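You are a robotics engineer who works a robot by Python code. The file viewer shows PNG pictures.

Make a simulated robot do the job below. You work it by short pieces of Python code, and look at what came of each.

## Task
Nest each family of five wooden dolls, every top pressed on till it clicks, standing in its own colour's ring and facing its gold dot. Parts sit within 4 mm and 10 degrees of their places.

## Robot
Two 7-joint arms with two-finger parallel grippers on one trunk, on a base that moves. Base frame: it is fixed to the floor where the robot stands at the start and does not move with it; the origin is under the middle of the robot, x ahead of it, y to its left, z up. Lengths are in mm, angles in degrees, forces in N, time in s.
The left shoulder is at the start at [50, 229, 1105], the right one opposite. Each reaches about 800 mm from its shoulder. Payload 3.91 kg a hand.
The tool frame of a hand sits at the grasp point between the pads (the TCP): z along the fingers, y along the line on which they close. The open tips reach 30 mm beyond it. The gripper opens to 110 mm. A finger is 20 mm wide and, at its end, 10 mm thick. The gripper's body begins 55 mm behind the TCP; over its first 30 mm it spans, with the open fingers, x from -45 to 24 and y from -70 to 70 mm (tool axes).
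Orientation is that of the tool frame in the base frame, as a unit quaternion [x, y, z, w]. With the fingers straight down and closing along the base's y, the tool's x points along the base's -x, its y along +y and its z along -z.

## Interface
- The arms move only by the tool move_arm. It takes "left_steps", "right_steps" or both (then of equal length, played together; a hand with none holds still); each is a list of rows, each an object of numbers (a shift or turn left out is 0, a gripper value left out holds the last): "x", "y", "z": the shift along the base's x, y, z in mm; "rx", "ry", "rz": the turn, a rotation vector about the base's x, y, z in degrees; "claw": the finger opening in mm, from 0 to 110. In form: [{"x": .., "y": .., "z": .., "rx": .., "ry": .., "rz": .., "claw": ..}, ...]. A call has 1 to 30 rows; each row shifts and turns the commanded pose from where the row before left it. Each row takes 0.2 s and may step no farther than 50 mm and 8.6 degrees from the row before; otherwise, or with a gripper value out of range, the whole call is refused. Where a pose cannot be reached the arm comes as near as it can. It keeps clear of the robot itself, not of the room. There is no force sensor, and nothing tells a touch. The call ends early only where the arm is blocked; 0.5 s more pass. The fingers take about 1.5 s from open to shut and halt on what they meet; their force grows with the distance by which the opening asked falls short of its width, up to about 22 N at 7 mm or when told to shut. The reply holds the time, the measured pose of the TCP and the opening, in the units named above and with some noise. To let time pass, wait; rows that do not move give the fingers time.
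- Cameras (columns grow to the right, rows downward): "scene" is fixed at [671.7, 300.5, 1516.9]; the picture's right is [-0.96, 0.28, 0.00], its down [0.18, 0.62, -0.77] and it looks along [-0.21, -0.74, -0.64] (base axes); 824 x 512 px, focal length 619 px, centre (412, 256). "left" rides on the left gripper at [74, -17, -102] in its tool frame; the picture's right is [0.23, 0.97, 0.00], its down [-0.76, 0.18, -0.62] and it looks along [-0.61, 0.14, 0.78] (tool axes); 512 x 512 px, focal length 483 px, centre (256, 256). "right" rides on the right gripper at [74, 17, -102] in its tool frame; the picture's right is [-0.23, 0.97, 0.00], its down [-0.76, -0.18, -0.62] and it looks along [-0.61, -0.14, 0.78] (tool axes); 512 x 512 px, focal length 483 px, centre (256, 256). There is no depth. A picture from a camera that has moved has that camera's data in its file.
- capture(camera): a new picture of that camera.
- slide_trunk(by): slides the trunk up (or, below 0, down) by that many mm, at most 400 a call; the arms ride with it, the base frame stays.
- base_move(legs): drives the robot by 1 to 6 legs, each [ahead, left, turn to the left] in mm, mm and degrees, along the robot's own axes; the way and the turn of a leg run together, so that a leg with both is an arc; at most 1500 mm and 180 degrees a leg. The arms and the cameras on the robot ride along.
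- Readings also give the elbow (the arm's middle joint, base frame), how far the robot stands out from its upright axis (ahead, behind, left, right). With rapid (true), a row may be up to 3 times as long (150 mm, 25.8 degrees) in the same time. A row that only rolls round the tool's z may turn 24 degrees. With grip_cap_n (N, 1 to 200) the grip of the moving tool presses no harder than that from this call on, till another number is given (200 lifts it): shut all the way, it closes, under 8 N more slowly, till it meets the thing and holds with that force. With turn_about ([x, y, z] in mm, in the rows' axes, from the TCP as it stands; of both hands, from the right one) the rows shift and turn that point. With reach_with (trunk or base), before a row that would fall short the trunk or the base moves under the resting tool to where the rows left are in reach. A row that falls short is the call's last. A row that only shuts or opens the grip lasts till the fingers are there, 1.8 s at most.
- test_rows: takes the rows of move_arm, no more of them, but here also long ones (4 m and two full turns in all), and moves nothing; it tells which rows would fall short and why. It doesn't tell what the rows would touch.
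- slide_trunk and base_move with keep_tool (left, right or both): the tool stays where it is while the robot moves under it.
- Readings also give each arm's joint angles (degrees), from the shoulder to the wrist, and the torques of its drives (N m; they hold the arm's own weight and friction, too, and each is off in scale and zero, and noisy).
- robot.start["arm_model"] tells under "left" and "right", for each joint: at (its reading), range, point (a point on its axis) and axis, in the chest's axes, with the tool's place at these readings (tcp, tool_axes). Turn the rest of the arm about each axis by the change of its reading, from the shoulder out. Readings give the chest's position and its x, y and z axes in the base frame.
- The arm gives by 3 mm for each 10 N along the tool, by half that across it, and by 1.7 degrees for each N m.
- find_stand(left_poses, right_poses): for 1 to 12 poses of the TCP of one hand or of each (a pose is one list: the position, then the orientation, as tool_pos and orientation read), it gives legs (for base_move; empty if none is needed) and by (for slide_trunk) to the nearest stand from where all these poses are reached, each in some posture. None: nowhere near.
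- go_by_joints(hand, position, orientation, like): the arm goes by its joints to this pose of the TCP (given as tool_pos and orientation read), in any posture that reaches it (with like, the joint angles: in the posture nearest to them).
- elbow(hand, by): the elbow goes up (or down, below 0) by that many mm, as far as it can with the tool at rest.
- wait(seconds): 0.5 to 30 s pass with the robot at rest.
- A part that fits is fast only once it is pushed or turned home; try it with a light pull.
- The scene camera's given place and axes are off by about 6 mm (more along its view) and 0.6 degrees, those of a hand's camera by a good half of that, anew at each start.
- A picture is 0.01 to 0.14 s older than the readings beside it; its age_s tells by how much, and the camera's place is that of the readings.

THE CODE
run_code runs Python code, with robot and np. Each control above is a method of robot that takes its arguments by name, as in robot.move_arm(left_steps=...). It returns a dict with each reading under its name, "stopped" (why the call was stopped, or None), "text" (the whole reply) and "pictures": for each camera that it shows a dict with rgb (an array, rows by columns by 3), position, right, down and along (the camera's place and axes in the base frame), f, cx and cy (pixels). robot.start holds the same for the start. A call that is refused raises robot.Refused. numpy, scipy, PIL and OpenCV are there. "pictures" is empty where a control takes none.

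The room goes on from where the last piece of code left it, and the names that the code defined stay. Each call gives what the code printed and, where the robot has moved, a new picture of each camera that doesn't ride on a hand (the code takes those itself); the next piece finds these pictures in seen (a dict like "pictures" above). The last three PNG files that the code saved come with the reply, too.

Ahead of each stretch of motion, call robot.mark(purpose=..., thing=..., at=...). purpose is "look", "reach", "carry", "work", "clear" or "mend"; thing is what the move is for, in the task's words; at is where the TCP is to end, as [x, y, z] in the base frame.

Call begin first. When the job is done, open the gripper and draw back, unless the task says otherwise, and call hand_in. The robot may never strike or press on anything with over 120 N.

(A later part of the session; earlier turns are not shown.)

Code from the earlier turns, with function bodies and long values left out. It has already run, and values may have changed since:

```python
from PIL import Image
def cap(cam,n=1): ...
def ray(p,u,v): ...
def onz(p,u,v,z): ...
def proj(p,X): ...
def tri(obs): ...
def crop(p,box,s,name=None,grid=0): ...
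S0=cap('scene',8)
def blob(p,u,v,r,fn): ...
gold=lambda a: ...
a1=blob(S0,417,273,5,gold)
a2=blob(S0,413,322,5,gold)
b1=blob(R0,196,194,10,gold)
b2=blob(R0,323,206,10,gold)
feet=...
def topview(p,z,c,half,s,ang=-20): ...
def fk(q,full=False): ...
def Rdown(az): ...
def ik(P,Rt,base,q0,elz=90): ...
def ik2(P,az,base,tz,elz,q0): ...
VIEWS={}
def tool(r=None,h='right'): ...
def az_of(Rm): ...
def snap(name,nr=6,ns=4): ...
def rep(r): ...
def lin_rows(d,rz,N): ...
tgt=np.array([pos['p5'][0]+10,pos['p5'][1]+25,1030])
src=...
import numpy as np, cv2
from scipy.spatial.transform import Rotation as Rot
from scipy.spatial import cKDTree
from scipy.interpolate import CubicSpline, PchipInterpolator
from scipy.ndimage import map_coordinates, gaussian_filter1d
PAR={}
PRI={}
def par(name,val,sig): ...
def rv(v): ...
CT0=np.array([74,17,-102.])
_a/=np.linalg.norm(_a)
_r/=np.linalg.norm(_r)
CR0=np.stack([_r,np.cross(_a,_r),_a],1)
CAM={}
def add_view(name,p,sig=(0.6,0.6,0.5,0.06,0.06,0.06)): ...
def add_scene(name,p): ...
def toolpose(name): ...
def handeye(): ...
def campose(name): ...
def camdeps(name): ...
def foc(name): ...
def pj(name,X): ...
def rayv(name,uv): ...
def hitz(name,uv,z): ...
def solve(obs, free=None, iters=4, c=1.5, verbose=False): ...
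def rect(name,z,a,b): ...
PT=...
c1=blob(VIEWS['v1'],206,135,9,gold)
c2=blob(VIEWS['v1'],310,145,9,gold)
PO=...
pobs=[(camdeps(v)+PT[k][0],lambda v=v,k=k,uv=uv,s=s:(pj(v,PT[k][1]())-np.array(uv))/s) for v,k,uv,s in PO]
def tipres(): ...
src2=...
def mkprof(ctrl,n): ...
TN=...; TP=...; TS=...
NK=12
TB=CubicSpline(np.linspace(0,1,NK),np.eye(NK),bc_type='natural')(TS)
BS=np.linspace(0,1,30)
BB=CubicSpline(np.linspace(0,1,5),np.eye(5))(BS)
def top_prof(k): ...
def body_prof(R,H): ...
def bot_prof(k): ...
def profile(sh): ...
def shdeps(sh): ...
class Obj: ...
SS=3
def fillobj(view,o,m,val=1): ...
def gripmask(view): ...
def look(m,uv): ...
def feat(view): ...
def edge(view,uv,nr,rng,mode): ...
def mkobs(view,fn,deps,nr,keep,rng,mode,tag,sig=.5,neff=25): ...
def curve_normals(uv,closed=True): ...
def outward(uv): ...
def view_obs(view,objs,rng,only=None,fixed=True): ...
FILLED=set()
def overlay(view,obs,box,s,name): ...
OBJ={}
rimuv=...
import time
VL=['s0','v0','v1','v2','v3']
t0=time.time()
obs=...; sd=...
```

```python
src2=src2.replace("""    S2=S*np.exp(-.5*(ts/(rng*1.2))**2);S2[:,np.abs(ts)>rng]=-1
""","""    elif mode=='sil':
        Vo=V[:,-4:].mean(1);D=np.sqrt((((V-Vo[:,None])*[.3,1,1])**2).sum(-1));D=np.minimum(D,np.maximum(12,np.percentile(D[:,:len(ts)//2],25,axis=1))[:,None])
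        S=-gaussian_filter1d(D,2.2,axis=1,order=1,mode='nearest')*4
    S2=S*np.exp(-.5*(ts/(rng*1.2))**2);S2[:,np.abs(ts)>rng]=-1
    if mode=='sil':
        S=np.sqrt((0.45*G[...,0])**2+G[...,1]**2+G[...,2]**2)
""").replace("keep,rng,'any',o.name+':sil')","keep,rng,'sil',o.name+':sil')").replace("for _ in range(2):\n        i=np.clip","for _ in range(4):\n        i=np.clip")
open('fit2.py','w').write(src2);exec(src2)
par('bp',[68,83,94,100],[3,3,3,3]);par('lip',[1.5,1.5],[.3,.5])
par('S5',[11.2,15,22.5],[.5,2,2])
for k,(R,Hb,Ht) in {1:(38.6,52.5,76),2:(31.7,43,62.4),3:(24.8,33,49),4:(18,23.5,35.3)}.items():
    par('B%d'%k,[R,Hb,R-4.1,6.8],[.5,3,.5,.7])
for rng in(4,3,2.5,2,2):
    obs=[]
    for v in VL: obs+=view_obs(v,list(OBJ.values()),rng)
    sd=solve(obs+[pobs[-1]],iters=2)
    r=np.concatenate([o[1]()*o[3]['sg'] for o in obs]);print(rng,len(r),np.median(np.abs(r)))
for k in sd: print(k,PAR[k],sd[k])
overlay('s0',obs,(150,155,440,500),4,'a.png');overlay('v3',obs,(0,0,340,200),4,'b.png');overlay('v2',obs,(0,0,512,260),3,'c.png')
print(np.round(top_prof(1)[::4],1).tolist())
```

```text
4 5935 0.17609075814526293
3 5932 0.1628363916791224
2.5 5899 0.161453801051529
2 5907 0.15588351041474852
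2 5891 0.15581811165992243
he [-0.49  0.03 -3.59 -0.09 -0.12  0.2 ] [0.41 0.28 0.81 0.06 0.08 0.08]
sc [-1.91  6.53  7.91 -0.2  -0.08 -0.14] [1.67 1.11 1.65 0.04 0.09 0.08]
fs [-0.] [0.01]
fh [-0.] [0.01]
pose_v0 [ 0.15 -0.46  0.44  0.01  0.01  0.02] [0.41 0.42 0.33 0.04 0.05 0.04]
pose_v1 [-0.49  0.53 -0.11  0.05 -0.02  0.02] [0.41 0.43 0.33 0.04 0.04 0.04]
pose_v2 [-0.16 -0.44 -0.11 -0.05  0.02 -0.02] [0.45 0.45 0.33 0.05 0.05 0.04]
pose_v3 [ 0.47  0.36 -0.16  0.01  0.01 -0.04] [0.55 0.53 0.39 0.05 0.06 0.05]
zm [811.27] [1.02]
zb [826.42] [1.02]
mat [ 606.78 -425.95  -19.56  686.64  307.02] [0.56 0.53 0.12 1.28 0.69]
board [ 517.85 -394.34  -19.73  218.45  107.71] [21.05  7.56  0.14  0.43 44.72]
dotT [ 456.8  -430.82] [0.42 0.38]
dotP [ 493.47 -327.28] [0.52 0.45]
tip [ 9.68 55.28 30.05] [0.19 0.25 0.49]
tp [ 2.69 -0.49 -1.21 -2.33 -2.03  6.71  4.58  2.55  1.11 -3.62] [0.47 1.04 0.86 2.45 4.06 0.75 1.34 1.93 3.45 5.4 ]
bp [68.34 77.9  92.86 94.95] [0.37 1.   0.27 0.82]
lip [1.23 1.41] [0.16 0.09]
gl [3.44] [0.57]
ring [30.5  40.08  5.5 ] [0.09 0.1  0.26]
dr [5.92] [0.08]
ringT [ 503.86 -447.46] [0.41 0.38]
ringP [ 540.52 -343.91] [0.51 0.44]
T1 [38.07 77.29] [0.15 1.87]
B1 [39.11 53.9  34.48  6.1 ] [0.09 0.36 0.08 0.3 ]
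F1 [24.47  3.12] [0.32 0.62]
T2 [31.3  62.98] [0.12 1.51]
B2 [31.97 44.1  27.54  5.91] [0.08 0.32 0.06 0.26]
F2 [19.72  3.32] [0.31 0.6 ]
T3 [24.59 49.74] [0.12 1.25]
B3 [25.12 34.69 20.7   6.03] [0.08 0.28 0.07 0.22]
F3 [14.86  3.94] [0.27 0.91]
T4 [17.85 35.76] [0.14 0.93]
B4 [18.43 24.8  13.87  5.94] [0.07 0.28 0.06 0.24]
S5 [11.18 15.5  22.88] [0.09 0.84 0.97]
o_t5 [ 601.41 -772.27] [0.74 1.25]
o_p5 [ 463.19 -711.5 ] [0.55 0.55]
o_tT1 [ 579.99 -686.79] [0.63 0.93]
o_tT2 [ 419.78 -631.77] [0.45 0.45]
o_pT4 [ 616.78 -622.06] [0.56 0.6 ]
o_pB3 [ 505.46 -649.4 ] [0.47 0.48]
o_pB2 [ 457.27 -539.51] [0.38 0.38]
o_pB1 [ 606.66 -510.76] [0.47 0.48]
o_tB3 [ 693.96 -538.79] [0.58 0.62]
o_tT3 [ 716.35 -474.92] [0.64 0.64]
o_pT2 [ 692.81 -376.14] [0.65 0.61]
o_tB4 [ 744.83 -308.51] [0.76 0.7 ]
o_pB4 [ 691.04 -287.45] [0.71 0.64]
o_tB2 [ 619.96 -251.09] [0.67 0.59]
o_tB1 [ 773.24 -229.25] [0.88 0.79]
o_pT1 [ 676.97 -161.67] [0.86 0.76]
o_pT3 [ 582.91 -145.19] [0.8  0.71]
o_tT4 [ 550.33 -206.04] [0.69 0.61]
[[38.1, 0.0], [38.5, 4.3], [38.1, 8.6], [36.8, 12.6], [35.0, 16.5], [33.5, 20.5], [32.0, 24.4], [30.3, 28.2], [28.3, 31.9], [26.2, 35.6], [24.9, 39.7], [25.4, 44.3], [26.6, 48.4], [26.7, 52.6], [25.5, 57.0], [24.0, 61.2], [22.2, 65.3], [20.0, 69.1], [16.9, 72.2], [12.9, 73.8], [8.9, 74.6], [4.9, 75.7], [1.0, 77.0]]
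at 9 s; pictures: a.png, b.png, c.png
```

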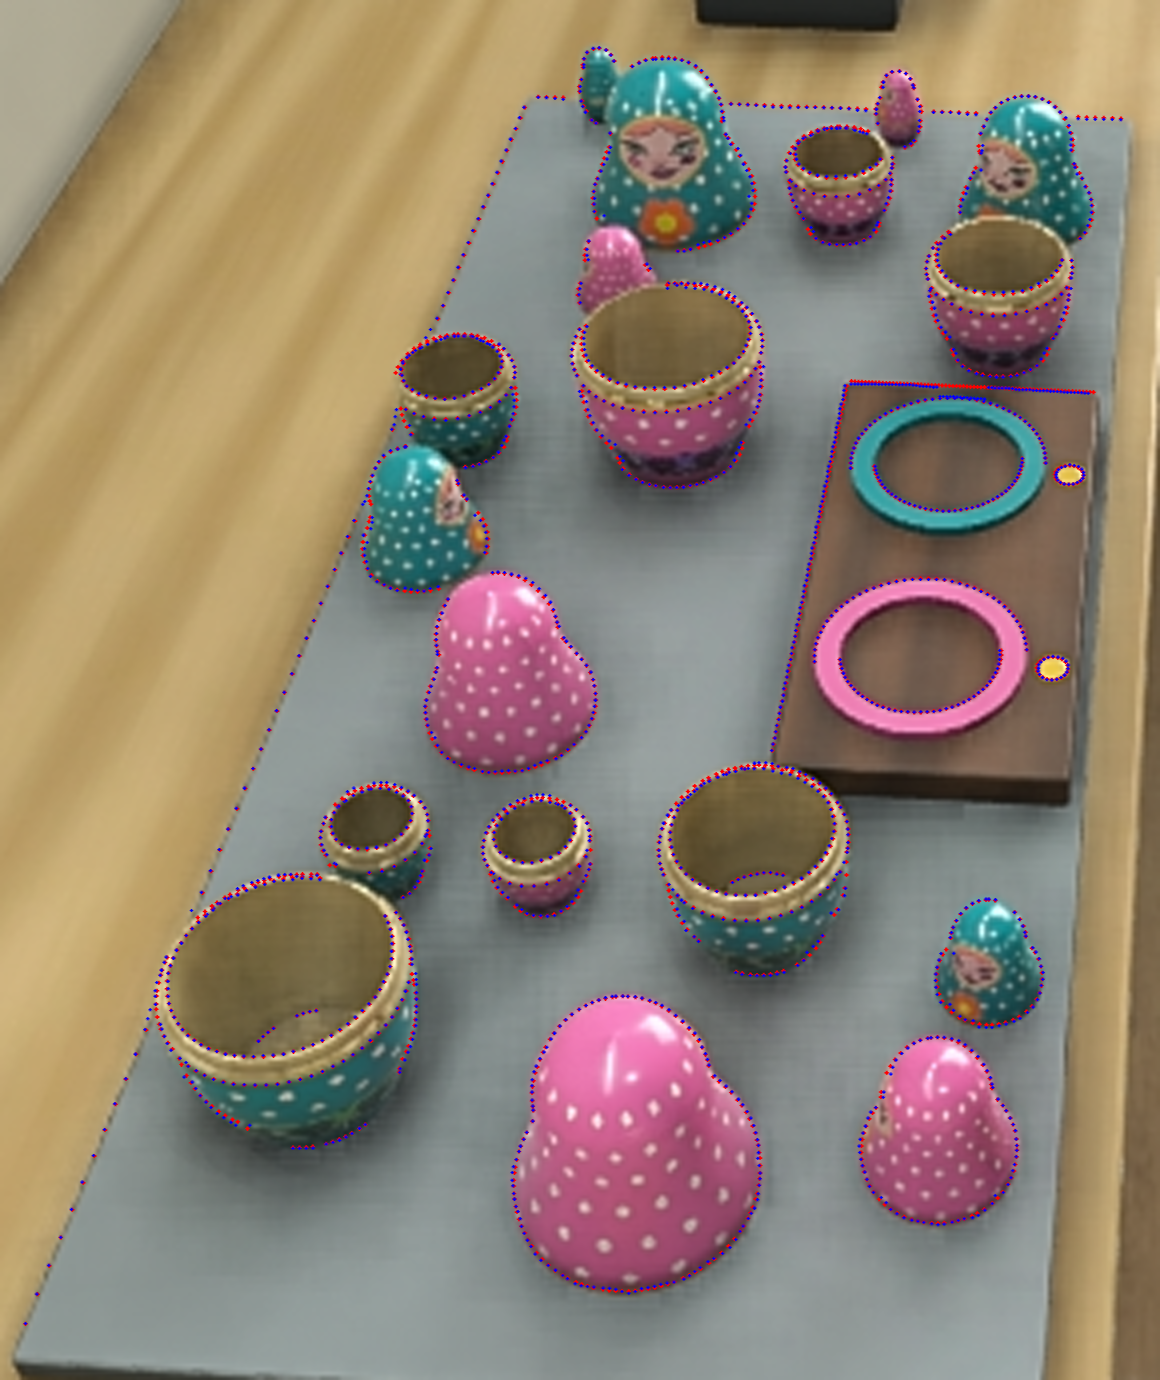

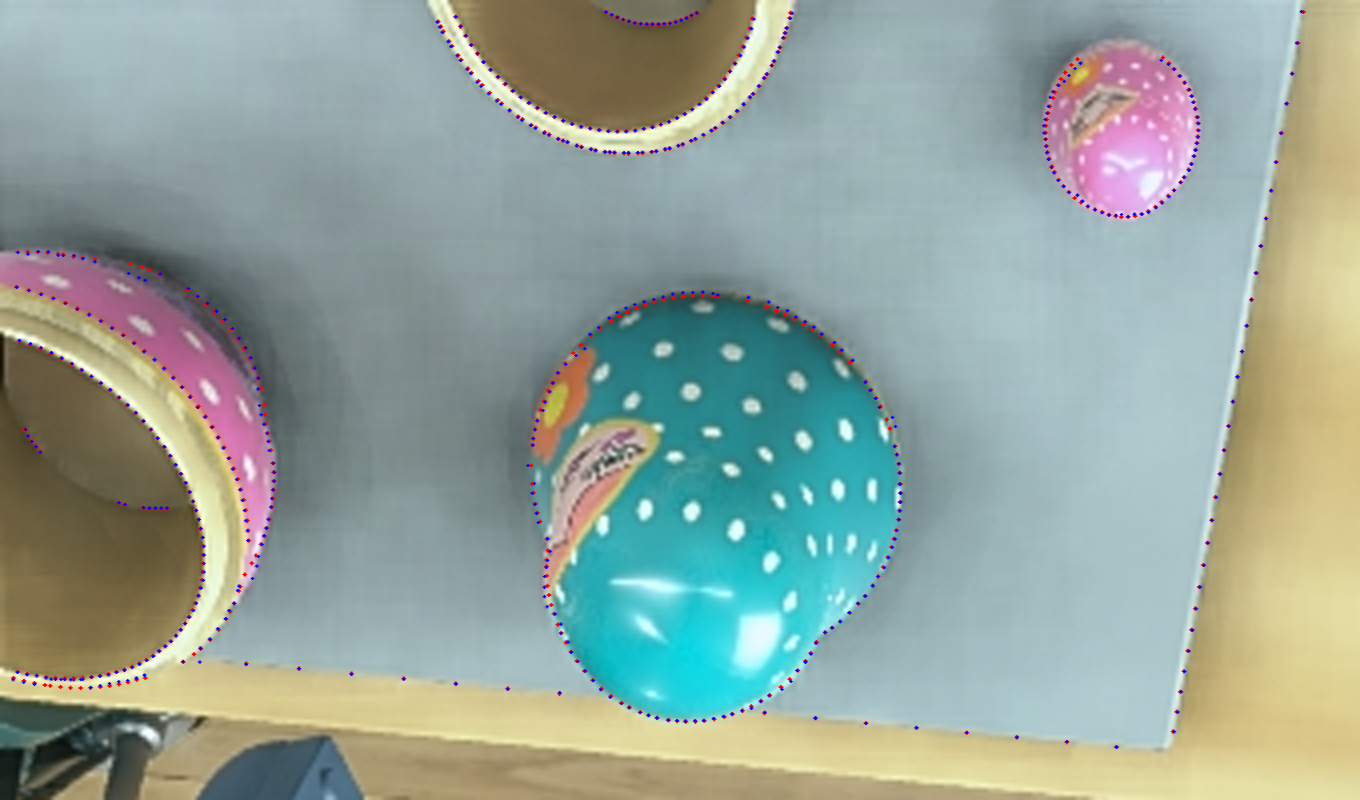

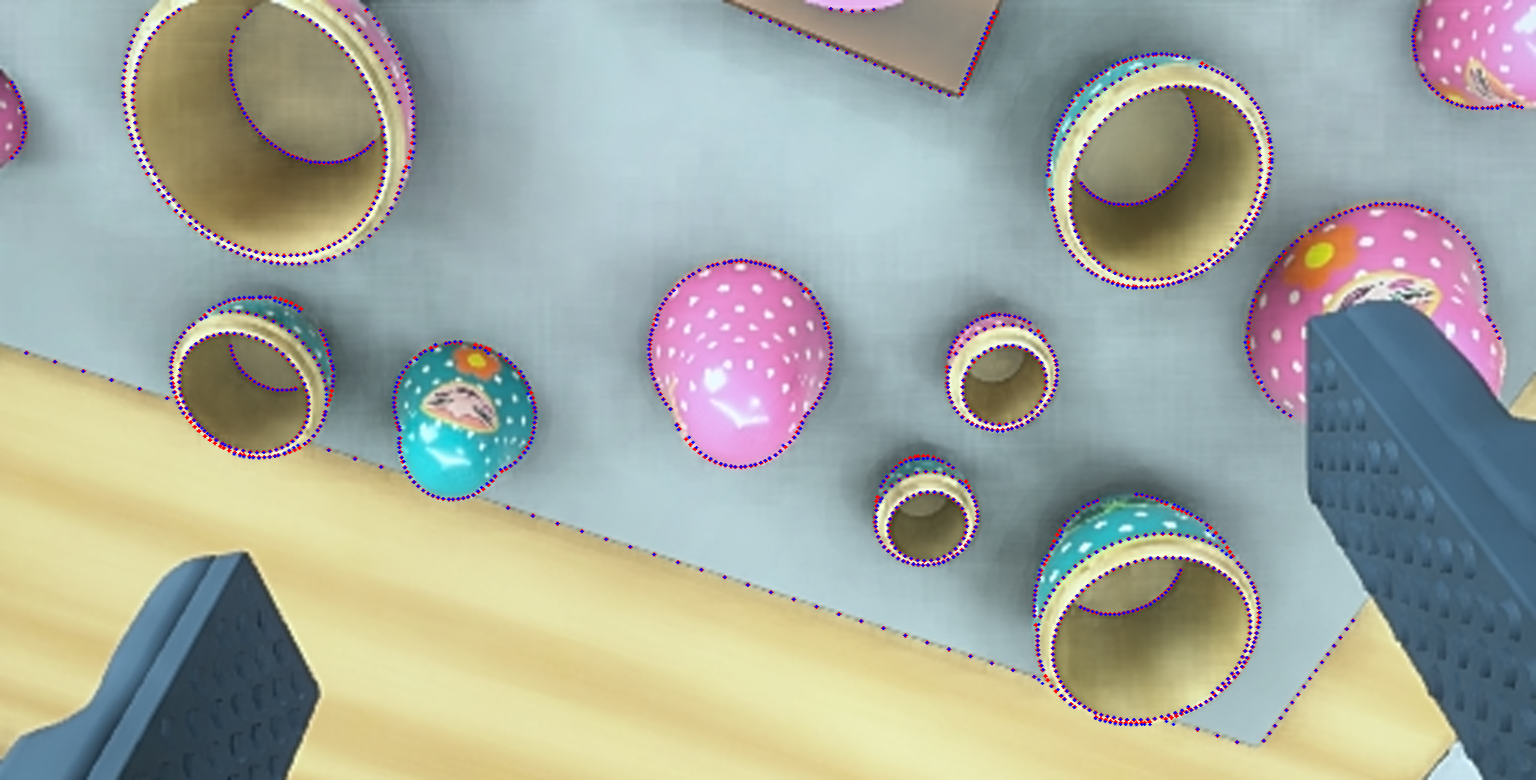

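```python
def curv():
    P=(TP+TN*(TB@np.r_[0,PAR['tp'],0])[:,None]/100)*[38,76];T=np.diff(P[::4],axis=0);a=np.unwrap(np.arctan2(T[:,1],T[:,0]))
    return np.r_[np.diff(a,2)/0.06,(a[-1]-np.pi*0.97)/0.05]
def bcurv(): return np.diff(np.r_[PAR['bp'],100],3)/1.5
REG=[pobs[-1],(['tp'],curv),(['bp'],bcurv)]
for rng in(2,2):
    obs=[]
    for v in VL: obs+=view_obs(v,list(OBJ.values()),rng)
    sd=solve(obs+REG,iters=3,c=2)
print(np.round(top_prof(1)[::4],1).tolist(),PAR['bp'],PAR['zm'],PAR['he'],PAR['S5'])
def unwrap(view,o,W=720,Hh=110):
    pr=profile(o.shape)
    if o.shape[0] in'SD': pr=pr[30:]
    pr=pr[:72];i=np.linspace(len(pr)-1,0,Hh);pr=np.stack([np.interp(i,np.arange(len(pr)),pr[:,j]) for j in(0,1)],1)
    ph=np.radians((np.arange(W)+.5)*360/W-180);X=o.pts(view,pr[:,None],ph[None]);C,R=campose(view)
    N=np.cross(np.gradient(X,axis=0),np.gradient(X,axis=1));N/=np.linalg.norm(N,axis=-1,keepdims=True)
    v=C-X;v/=np.linalg.norm(v,axis=-1,keepdims=True);vis=((N*v).sum(-1)>0.05)&((X-C)@R[:,2]>20)
    uv=pj(view,X);vis&=(look(gripmask(view),uv.reshape(-1,2))==0).reshape(vis.shape)
    im=cv2.remap(CAM[view]['rgb'],np.float32(uv[...,0]-.5),np.float32(uv[...,1]-.5),cv2.INTER_CUBIC);im[~vis]=0
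    return im,vis
def flower(view,o):
    im,vis=unwrap(view,o);a=im.astype(float);m=(a[...,0]>120)&(a[...,1]>.75*a[...,0])&(a[...,2]<.55*a[...,1])&vis;m[:70]=0;m[-6:]=0
    if m.sum()<15: return None
    ph=np.radians((np.nonzero(m)[1]+.5)/2-180);z=np.exp(1j*ph).mean();return round(np.degrees(np.angle(z)),1),int(m.sum()),round(abs(z),3)
def sheet(items,name):
    ims=[]
    for v,o in items:
        im,vis=unwrap(v,o)
        if vis.mean()<.08: continue
        im=im.copy()
        for a in range(-180,180,30): cv2.line(im,((a+180)*2,0),((a+180)*2,8),(255,255,0),1);cv2.putText(im,str(a),((a+180)*2+2,12),0,.33,(255,255,0),1)
        cv2.putText(im,o.name+' '+v,(2,104),0,.5,(255,255,255),1);ims.append(im);print(o.name,v,flower(v,o))
    if len(ims)>5:
        if len(ims)%2: ims.append(ims[0]*0)
        h=len(ims)//2;out=np.hstack([np.vstack(ims[:h]),np.vstack(ims[h:])])
    else: out=cv2.resize(np.vstack(ims),None,fx=2,fy=2,interpolation=cv2.INTER_CUBIC)
    Image.fromarray(out).save(name)
sheet([(v,OBJ[k]) for k in('p5','pT4','pT3','pT2','pT1') for v in VL],'a.png')
sheet([(v,OBJ[k]) for k in('t5','tT4','tT3','tT2','tT1') for v in VL],'b.png')
for c in 'TP': d=PAR['dot'+c]-PAR['ring'+c];print(c,np.degrees(np.arctan2(d[1],d[0])))
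```

```text
[[38.1, 0.0], [38.4, 4.3], [38.1, 8.6], [36.8, 12.7], [35.0, 16.7], [33.3, 20.5], [31.6, 24.4], [30.2, 28.4], [29.0, 32.5], [28.1, 36.7], [27.6, 41.0], [27.3, 45.0], [27.0, 48.8], [26.5, 53.0], [25.4, 57.5], [23.9, 61.7], [22.0, 65.7], [19.6, 69.4], [16.6, 72.4], [13.1, 74.8], [9.3, 76.5], [5.1, 77.5], [1.0, 77.9]] [68.21 79.14 92.65 96.17] [811.32] [-0.53  0.06 -3.61 -0.08 -0.12  0.18] [11.19 15.54 22.98]
p5 s0 None
p5 v3 (np.float64(23.8), 412, np.float64(0.998))
pT4 s0 None
pT4 v0 None
pT4 v1 None
pT3 s0 None
pT3 v2 None
pT2 s0 None
pT2 v1 None
pT2 v2 None
pT1 s0 None
pT1 v1 (np.float64(-135.6), 309, np.float64(0.998))
pT1 v2 (np.float64(-135.6), 311, np.float64(0.998))
t5 s0 None
tT4 s0 (np.float64(45.6), 89, np.float64(1.0))
tT4 v0 None
tT4 v1 None
tT3 s0 (np.float64(163.1), 182, np.float64(0.999))
tT3 v1 (np.float64(161.5), 282, np.float64(0.998))
tT3 v2 (np.float64(161.5), 303, np.float64(0.998))
tT2 s0 None
tT2 v1 (np.float64(42.4), 171, np.float64(0.999))
tT2 v3 (np.float64(41.5), 329, np.float64(0.998))
tT1 s0 (np.float64(76.3), 214, np.float64(0.998))
T 160.54292065617898
P 160.5459974553865
at 9 s; pictures: a.png, b.png
```

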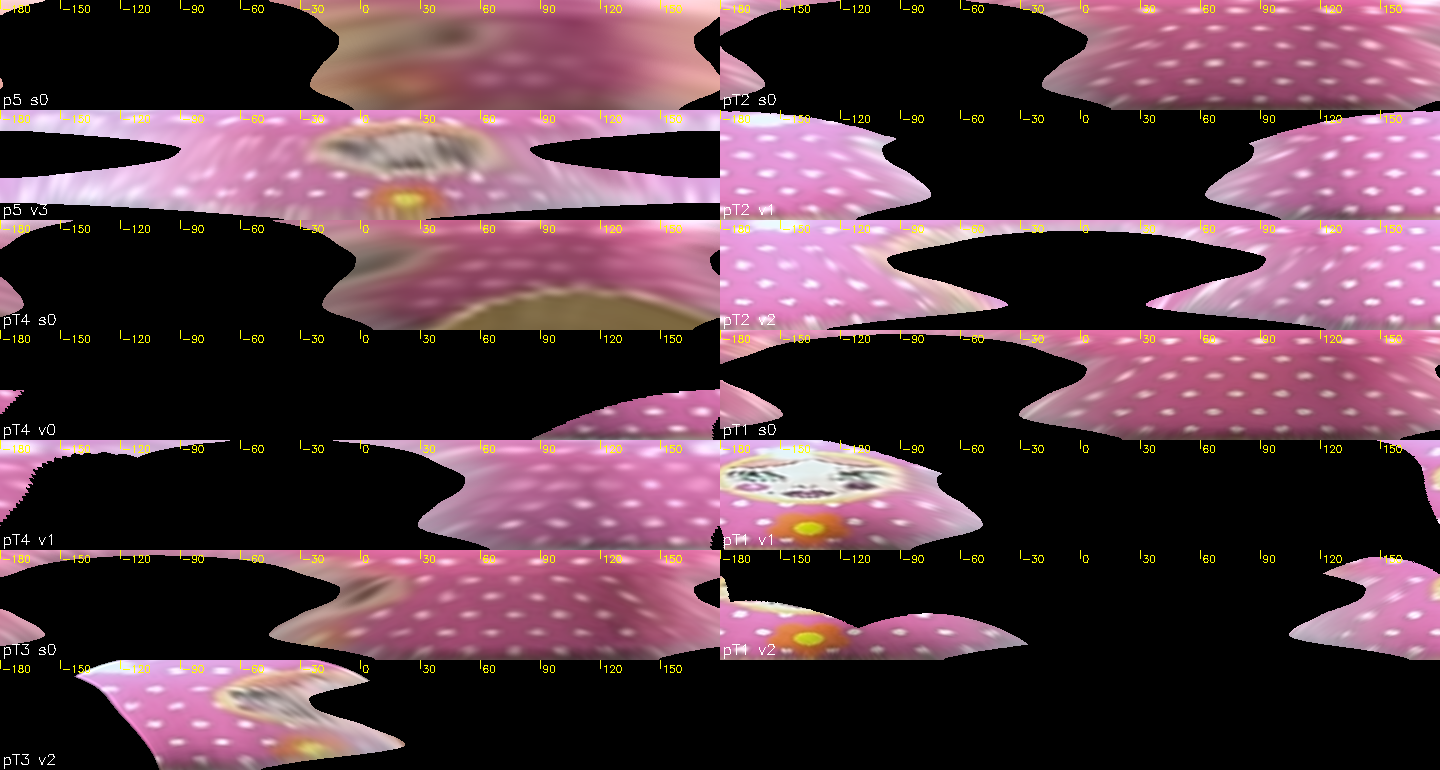

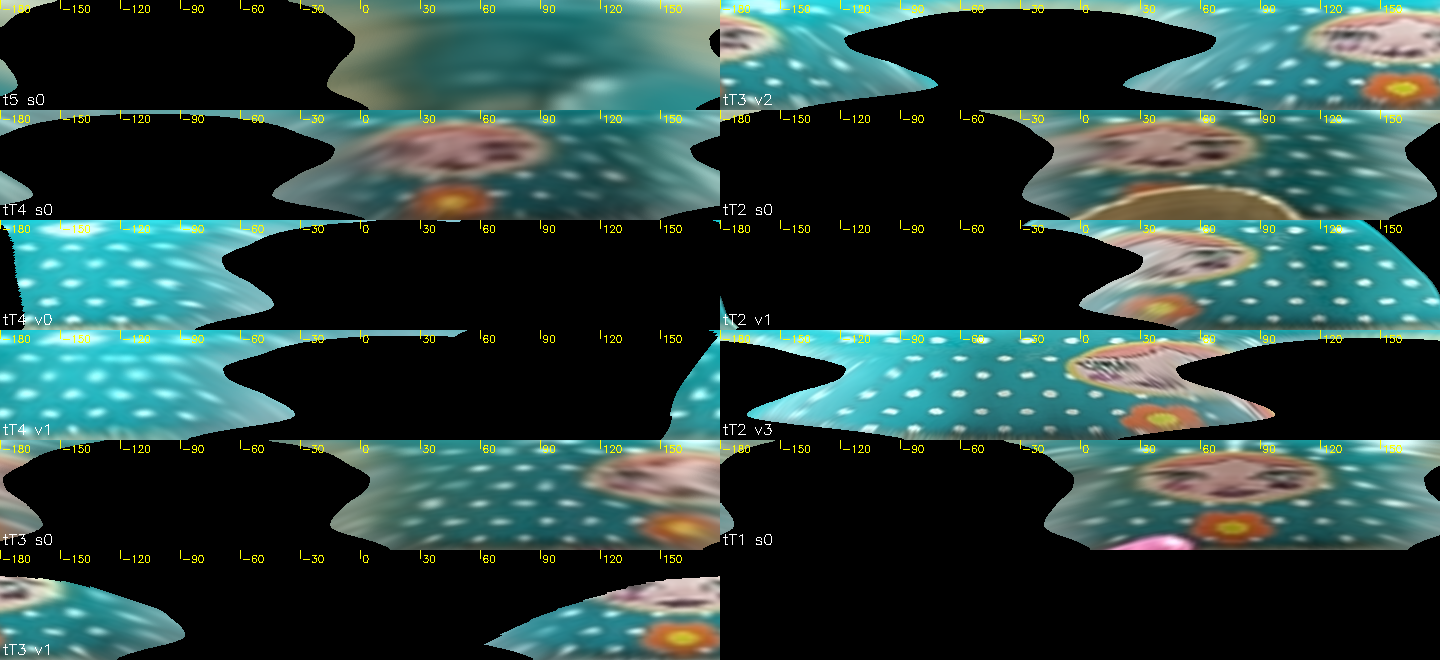

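```python
src3=r'''
def dot_obs(view,o,objs,win=.42,sig=.4):
    fn_='f_'+o.name
    if fn_ not in PAR or o.shape[0]=='B': return []
    occ=gripmask(view);C,Rc=campose(view);P0=o.pose(view)[0]
    for q in objs:
        if q.name!=o.name and q.name not in getattr(o,'front_of',()) and np.linalg.norm(q.pose(view)[0]-C)<np.linalg.norm(P0-C)+10: fillobj(view,q,occ)
    occ=cv2.dilate(occ,np.ones((19,19),np.uint8))
    J,K=np.meshgrid(np.arange(6),np.arange(-8,8),indexing='ij');J=J.ravel();A=22.5*(K.ravel()+.5*(J%2==0))
    ok=~(((J<=1)&(np.abs(A)<26))|((J>=2)&(np.abs(A)<np.array([0,0,36,58,58,36])[J])));J=J[ok];A=A[ok]
    k=int(o.shape[1])
    def fn(J=J,A=A,da=0,dz=0):
        if k==5: R,h0,H=PAR['S5']
        else:
            R,H=PAR['T%d'%k];h0=PAR['B%d'%k][1] if o.shape[0]=='D' else 0
        zz=PAR['dz'][0]+PAR['dz'][1]*J+PAR['dzz'][J]+dz;rr=PAR['drr'][J]+dz*np.gradient(PAR['drr'])[J]/PAR['dz'][1]
        return o.pts(view,np.stack([rr*R/100,h0+zz*H/100],1),np.radians(A+da+PAR[fn_][0]))
    X=fn()
    if ((X-C)@Rc[:,2]).min()<20: return []
    Xa=fn(da=22.5*.2)-X;Xz=fn(dz=PAR['dz'][1]*.2)-X;N=np.cross(Xa,Xz);N/=np.linalg.norm(N,axis=1)[:,None];v=C-X;v/=np.linalg.norm(v,axis=1)[:,None]
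    uv=pj(view,X);ea=(pj(view,X+Xa)-uv)*5;ez=(pj(view,X+Xz)-uv)*5;cs=(N*v).sum(1)
    keep=(cs>.33)&(look(occ,uv)==0)&(uv.min(1)>5)
    ch=CAM[view]['rgb'][...,1 if o.name[0]=='p' else 0].astype(np.float32);g=np.linspace(-1,1,21);U,V=np.meshgrid(g,g);disc=U**2+V**2<=1
    idx=[];me=[]
    for i in np.where(keep)[0]:
        if min(np.linalg.norm(ea[i]),np.linalg.norm(ez[i]))<3.5: continue
        c=uv[i].copy();good=True
        for it in range(3):
            w=win if it==0 else .36
            Q=c+U[...,None]*ea[i]*w+V[...,None]*ez[i]*w;val=map_coordinates(ch,[Q[...,1]-.5,Q[...,0]-.5],order=1,mode='nearest')
            bg=np.median(val[disc]);pk=val[disc].max()
            if pk-bg<25: good=False;break
            ww=np.clip((val-bg)/(pk-bg)-.35,0,.4)*disc;c=(Q*ww[...,None]).sum((0,1))/ww.sum()
        if good and (ww[(U**2+V**2>.8)]>0).mean()<.06: idx.append(i);me.append(c)
    if len(idx)<3: return []
    me=np.array(me);Jk=J[idx];Ak=A[idx]
    return [(camdeps(view)+o.deps()+[fn_,'dz','dzz','drr'],lambda:(pj(view,fn(Jk,Ak))-me).ravel()/sig,min(1,25/len(idx)),dict(view=view,tag=o.name+':dots',me=me,sg=sig,uv=lambda:pj(view,fn(Jk,Ak))))]
def dotprof():
    P=(TP+TN*(TB@np.r_[0,PAR['tp'],0])[:,None]/100)[:76]*100
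    return (np.interp(PAR['dz'][0]+PAR['dz'][1]*np.arange(6)+PAR['dzz'],P[:,1],P[:,0])-PAR['drr'])/.3
'''
open('fit3.py','w').write(src3);exec(src3)
par('dz',[9,15.2],[4,2]);par('dzz',np.zeros(6),.5);par('drr',[100,90,77.5,72,69,58],6)
for k,a in dict(p5=23.8,pT1=-135.6,tT4=45.6,tT3=161.5,tT2=42,tT1=76.3,pT3=-25).items(): par('f_'+k,a,5)
OL=list(OBJ.values())
for it in range(4):
    dob=[]
    for v in VL:
        for o in OL: dob+=dot_obs(v,o,OL,sig=1 if it<2 else .4)
    solve(dob,free=['dz','dzz','drr']+[k for k in PAR if k[:2]=='f_'],iters=3)
    print(PAR['dz'],PAR['dzz'],PAR['drr'],[(o[3]['view'],o[3]['tag'],len(o[3]['me']),round(np.median(np.abs(o[1]()))*o[3]['sg'],2)) for o in dob] if it==3 else '')
overlay('v3',dob,(120,0,320,190),6,'a.png');overlay('v2',dob,(100,0,512,200),3,'b.png')
print({k:PAR[k] for k in PAR if k[:2]=='f_'})
```

```text
[ 9.77 14.95] [ 0.02 -0.01 -0.02  0.04  0.   -0.02] [100.72  90.23  78.46  71.77  69.3   56.89] 
[ 9.79 14.93] [ 0.02 -0.02 -0.02  0.04  0.   -0.02] [100.7   90.24  78.48  71.76  69.26  56.82] 
[ 9.85 14.92] [ 0.06 -0.07 -0.06  0.11 -0.02 -0.02] [100.74  90.22  78.46  71.82  69.22  56.79] 
[ 9.84 14.92] [ 0.06 -0.06 -0.06  0.11 -0.02 -0.02] [100.71  90.22  78.46  71.82  69.22  56.79] [('s0', 'tT1:dots', 12, np.float64(0.17)), ('s0', 'tT2:dots', 5, np.float64(0.17)), ('s0', 'tT3:dots', 17, np.float64(0.12)), ('s0', 'pT1:dots', 36, np.float64(0.1)), ('s0', 'pT3:dots', 33, np.float64(0.16)), ('v0', 'tT4:dots', 15, np.float64(0.22)), ('v1', 'tT2:dots', 19, np.float64(0.15)), ('v1', 'tT3:dots', 8, np.float64(0.12)), ('v1', 'pT1:dots', 4, np.float64(0.08)), ('v1', 'tT4:dots', 11, np.float64(0.18)), ('v2', 'tT3:dots', 15, np.float64(0.09)), ('v2', 'pT1:dots', 8, np.float64(0.09)), ('v2', 'pT3:dots', 9, np.float64(0.08)), ('v3', 'p5:dots',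 5, np.float64(0.15)), ('v3', 'tT2:dots', 25, np.float64(0.12))]
{'f_p5': array([23.78]), 'f_pT1': array([-135.39]), 'f_tT4': array([47.55]), 'f_tT3': array([161.14]), 'f_tT2': array([40.93]), 'f_tT1': array([76.24]), 'f_pT3': array([-24.])}
at 9 s; pictures: a.png, b.png
```

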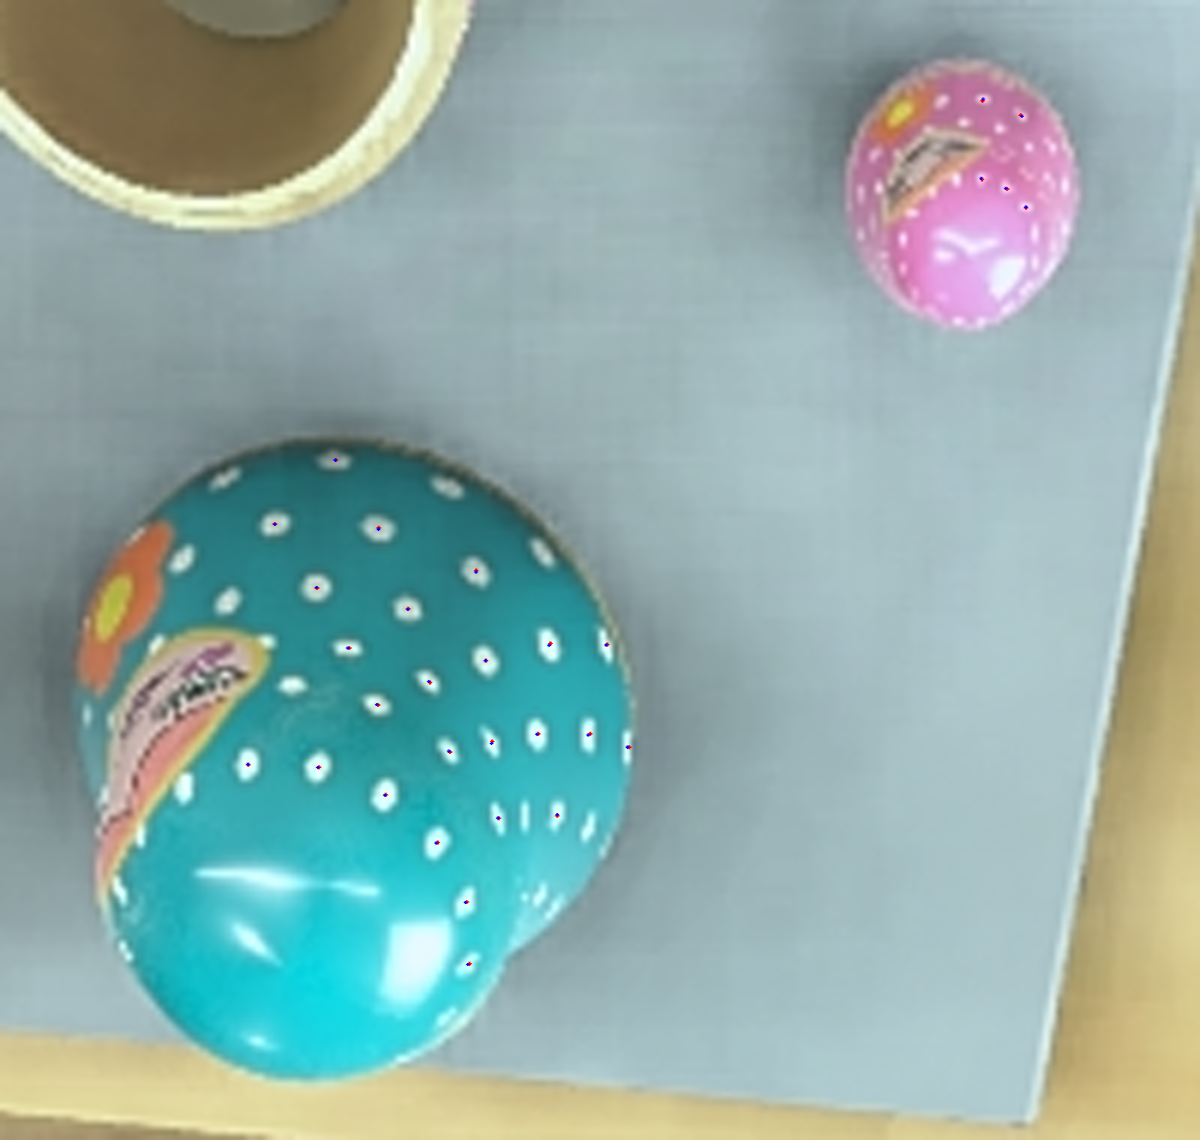

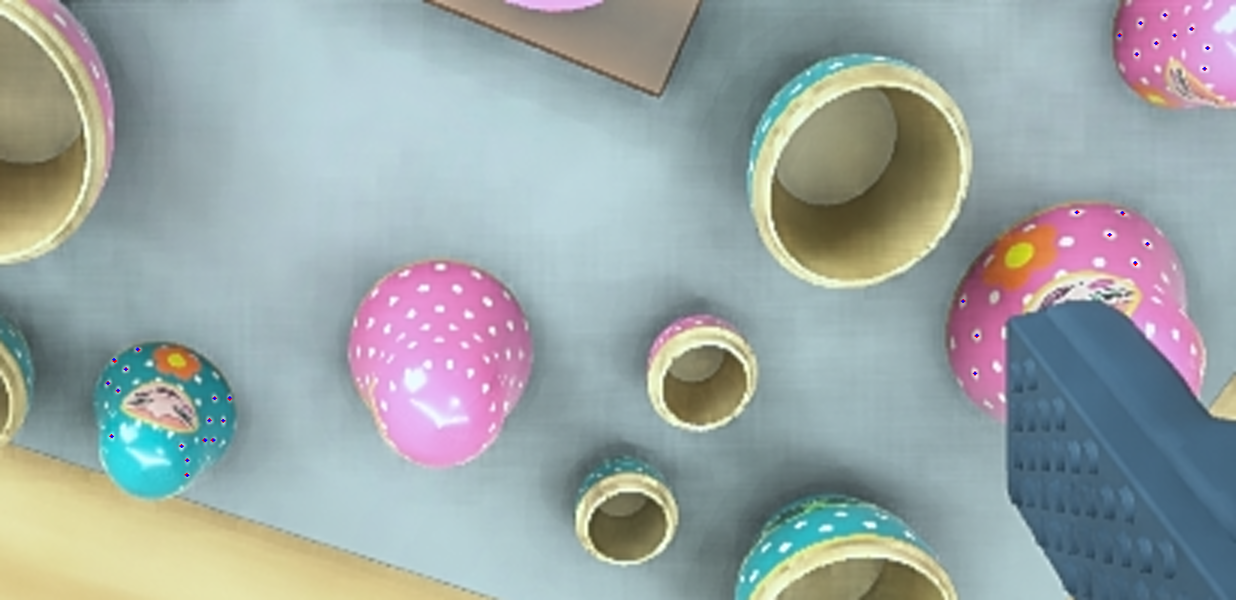

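```python
REG=[pobs[-1],(['tp'],curv),(['bp'],bcurv),(['tp','dz','dzz','drr'],dotprof)]
VOBJ={v:OL for v in VL};VOBS={}
def assoc(v,rng=2,only=None,fixed=True,sig=.4):
    ob=view_obs(v,VOBJ[v],rng,only,fixed)
    for o in VOBJ[v]:
        if not only or o.name in only: ob+=dot_obs(v,o,VOBJ[v],sig=sig)
    VOBS[v]=ob;return ob
def bundle(views=None,iters=2,show=()):
    ob=[o for v in (views or VOBS) for o in VOBS[v]]
    sd=solve(ob+REG,iters=iters,c=2)
    for k in show: print(k,PAR[k],sd.get(k))
    return sd
for it in range(2):
    for v in VL: assoc(v)
    bundle(show=('he','zm','S5','o_p5','T1','T4','B4','drr') if it else ())
print(np.round((TP+TN*(TB@np.r_[0,PAR['tp'],0])[:,None]/100)[28:70:3]*100,1).tolist())
CMD=dict(P=tgt.astype(float).copy(),az=0.,claw=110.)
def plan(wps,az=None,claw=None,vmax=45,rad=25,acc=16,vend=4,rotspan=(0,1),clawspan=(0,.8),N=None,slow=None):
    # smooth path from the commanded pose through waypoints, corners rounded; returns rows and the poses
    pts=[CMD['P']]+[np.array(w,float) for w in wps];path=[pts[0]]
    for i in range(1,len(pts)-1):
        a,b,c=pts[i-1:i+2];r1=min(rad,np.linalg.norm(b-a)*(.5 if i>1 else .7));r2=min(rad,np.linalg.norm(c-b)*(.5 if i<len(pts)-2 else .7))
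        p0=b+(a-b)/np.linalg.norm(a-b)*r1;p1=b+(c-b)/np.linalg.norm(c-b)*r2
        for u in np.linspace(0,1,12): path.append((1-u)**2*p0+2*u*(1-u)*b+u*u*p1)
    path=np.array(path+[pts[-1]]);S=np.r_[0,np.cumsum(np.linalg.norm(np.diff(path,axis=0),axis=1))];Ltot=max(S[-1],1e-6)
    daz=0 if az is None else az-CMD['az']
    s=np.linspace(0,Ltot,600);v=np.minimum(vmax,np.minimum(np.sqrt(6**2+2*acc*s),np.sqrt(vend**2+2*acc*.7*(Ltot-s))))
    if slow: v=np.minimum(v,np.sqrt(slow[1]**2+2*acc*.7*np.maximum(0,Ltot-slow[0]-s)))
    T=np.r_[0,np.cumsum(np.diff(s)/v[1:])];n_=max(N or 1,int(np.ceil(T[-1])))
    while True:
        u=np.linspace(0,1,n_+1);ss=np.interp(u*T[-1],T,s);w=np.clip((u-rotspan[0])/(rotspan[1]-rotspan[0]),0,1);w=.6*w+.4*(3*w*w-2*w**3);A=daz*w
        if np.abs(np.diff(A)).max()<=8.5: break
        n_+=1
    P=np.stack([np.interp(ss,S,path[:,j]) for j in range(3)],1);rows=[]
    for i in range(n_):
        d=P[i+1]-P[i];row=dict(x=float(d[0]),y=float(d[1]),z=float(d[2]),rz=float(A[i+1]-A[i]))
        if claw is not None and u[i+1]>=clawspan[0]: row['claw']=float(claw)
        rows.append(row)
    return rows
def run(rows,**kw):
    for i in range(0,len(rows),30):
        r=robot.move_arm(right_steps=rows[i:i+30],**kw)
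        for w in rows[i:i+30]:
            CMD['P']=CMD['P']+[w.get('x',0),w.get('y',0),w.get('z',0)];CMD['az']+=w.get('rz',0);CMD['claw']=w.get('claw',CMD['claw'])
        if r['stopped']: print(r['text']);break
    rep(r);print('  rows',len(rows),'cmd',CMD['P'],'%.1f'%CMD['az'],'err',tool()[0]-CMD['P']);return r
def go(wps,purpose,thing,test=False,**kw):
    rows=plan(wps,**kw)
    if test:
        tx=robot.test_rows(right_steps=rows[:30])['text']
        if 'every row is in reach' not in tx: print(tx);raise RuntimeError('not in reach')
    robot.mark(purpose=purpose,thing=thing,at=[float(v) for v in wps[-1]]);return run(rows)
zm=PAR['zm'][0]
go([np.r_[PAR['o_p5'],zm+28+30+22]],'reach','smallest pink doll',az=10,claw=34,test=True)
p=snap('v4');add_view('v4',p);VOBJ['v4']=OL
ob=assoc('v4',4);overlay('v4',ob,(0,0,512,360),3,'a.png')
```

```text
he [-0.64  0.06 -3.56 -0.06 -0.12  0.18] [0.4  0.26 0.8  0.06 0.07 0.08]
zm [811.07] [1.]
S5 [11.19 15.6  22.92] [0.07 0.74 0.75]
o_p5 [ 463.24 -711.5 ] [0.54 0.54]
T1 [38.07 77.46] [0.12 0.93]
T4 [17.83 36.56] [0.12 0.5 ]
B4 [18.44 24.96 13.87  5.88] [0.07 0.26 0.06 0.23]
drr [100.73  90.24  78.58  72.11  69.32  57.13] [0.34 0.31 0.34 0.41 0.33 0.26]
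[[80.6, 36.7], [77.9, 40.6], [75.6, 44.6], [73.9, 48.6], [72.6, 52.6], [71.8, 56.5], [71.3, 60.2], [70.8, 64.0], [69.8, 68.1], [67.9, 72.4], [65.2, 76.5], [61.9, 80.5], [57.8, 84.3], [53.0, 87.9]]
t 10.9 stop None P [ 463.3 -713.4  890.2] az 9.8 z-axis [-0.0045, 0.0056, -1.0] gap 33.6 
  q [-48.4, 47.9, 57.7, 89.3, -116.4, 90.9, -30.4] elbow [187.6, -587.5, 1086.9] tq [-2.19, 8.97, 4.51, 2.93, -0.01, -0.12, 0.02]
  rows 6 cmd [ 463.24 -711.5   891.07] 10.0 err [ 0.06 -1.9  -0.87]
v4 cam in tool [  72.1    17.59 -102.46] along [-0.6059, -0.1405, 0.783]
at 11 s; pictures: scene, a.png
```

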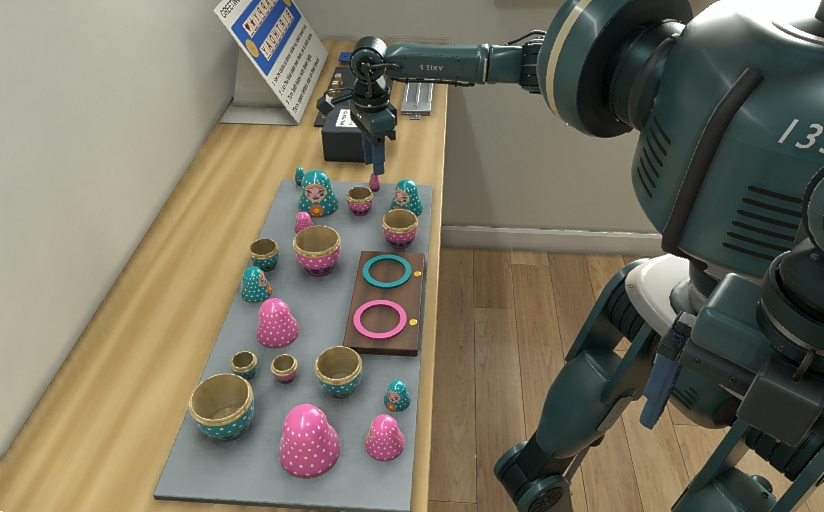

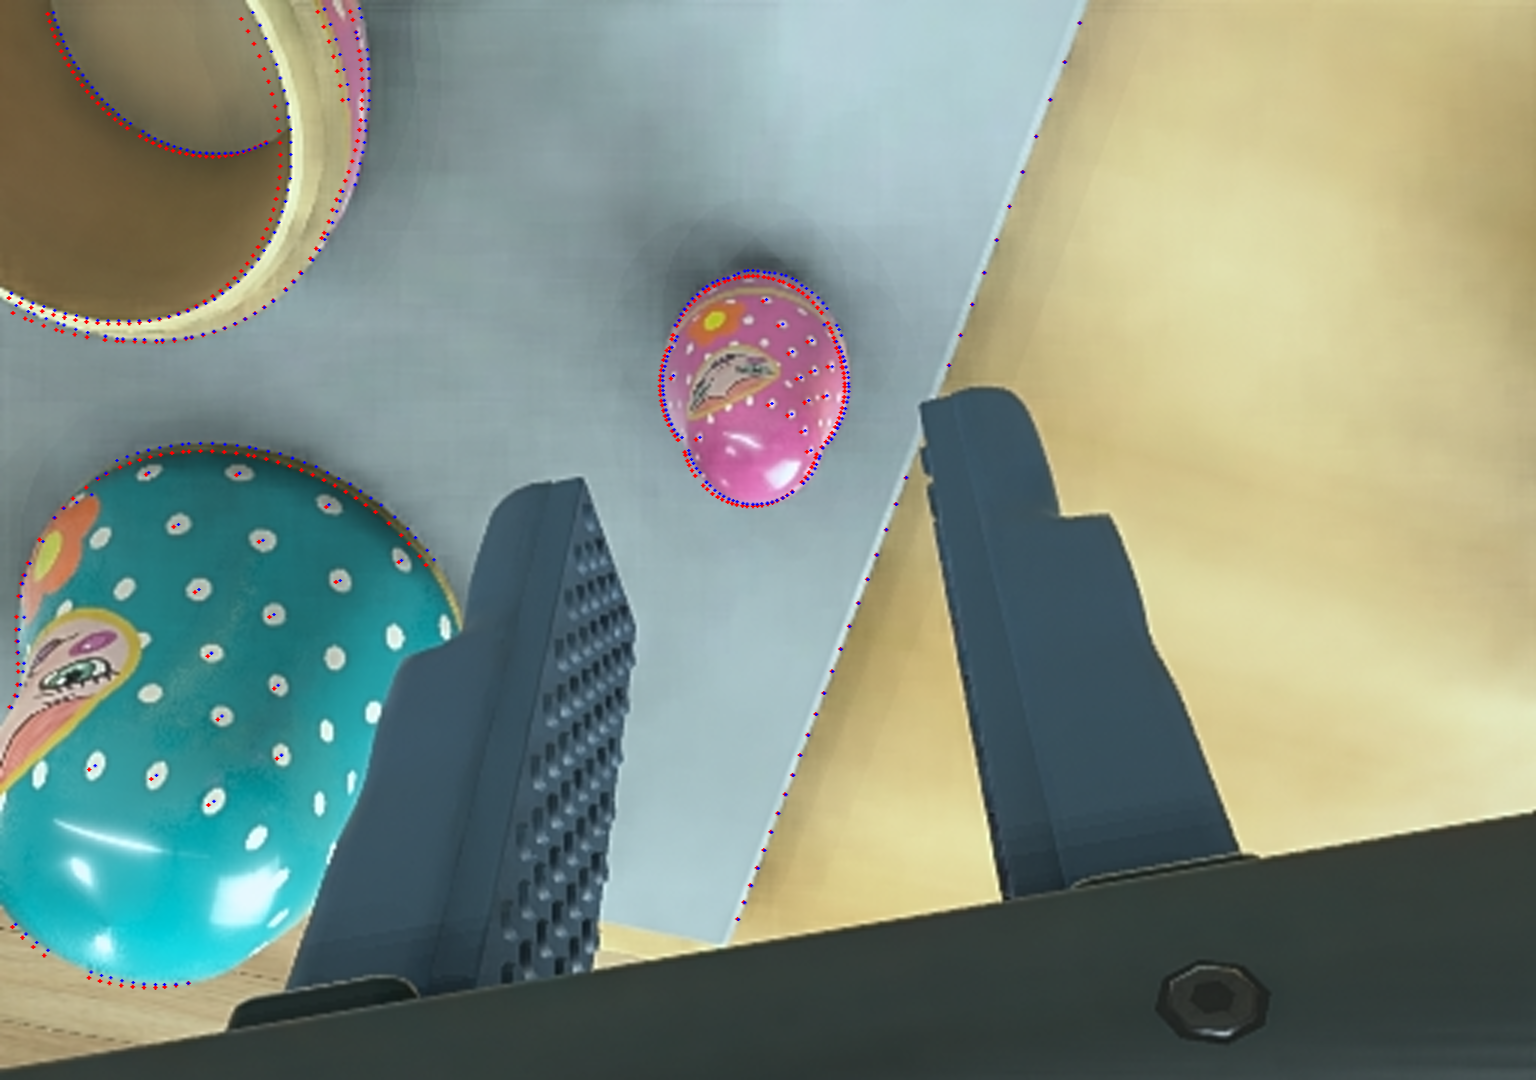

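```python
def tipres2():
    ct,cr=handeye();w,g,z=PAR['tip'];g=g-55+16.8;X=np.array([[w,-g,z],[-w,-g,z],[w,g,z]]);Y=(X-ct)@cr
    return ((256+483.2*Y[:,:2]/Y[:,2:])-np.array([(583/3,477/3),(635.5/3,626/3),(919.5/3,403/3)])).ravel()/0.8
REG.append((['he','tip'],tipres2))
PRI['pose_v4'][1][:]=[1,1,.7,.15,.15,.15]
bundle();assoc('v4',2.5);bundle();assoc('v4',2);bundle(show=('he','tip','zm','S5','o_p5','pose_v4','T2','B3','f_p5'))
print(tipres(),tipres2())
def intool(v,X): P,R=toolpose(v);return R.T@(np.array(X)-P)
P,R=toolpose('v4');print('tool',P,R[:,2]*100,'pic-based',VIEWS['v4']['position']-Rot.from_matrix(np.stack([p['right'],p['down'],p['along']],1)@CR0.T).as_matrix()@CT0)
print('head in tool',intool('v4',np.r_[PAR['o_p5'],PAR['zm']+28]))
overlay('v4',VOBS['v4'],(0,0,340,340),4,'a.png')
```

```text
he [-0.39  0.16 -4.29 -0.08 -0.11  0.16] [0.35 0.21 0.72 0.05 0.07 0.08]
tip [ 9.57 55.66 30.07] [0.14 0.16 0.49]
zm [811.28] [0.88]
S5 [11.23 16.75 22.6 ] [0.05 0.32 0.35]
o_p5 [ 463.58 -711.59] [0.48 0.46]
pose_v4 [-0.01  0.53  0.33 -0.09  0.14  0.06] [0.5  0.46 0.39 0.08 0.09 0.06]
T2 [31.32 63.88] [0.09 0.65]
B3 [25.07 35.41 20.87  5.48] [0.06 0.24 0.05 0.16]
f_p5 [23.2] [0.3]
[-0.29 -0.21  0.42  0.28  0.15 -0.04 -0.1  -1.44] [ 0.8   0.01  0.85  0.87 -0.84  0.48]
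tool [ 462.48 -713.38  890.71] [  -0.63    0.33 -100.  ] pic-based [ 461.67 -714.42  890.56]
head in tool [ 1.68 -1.35 51.43]
at 11 s; pictures: a.png
```

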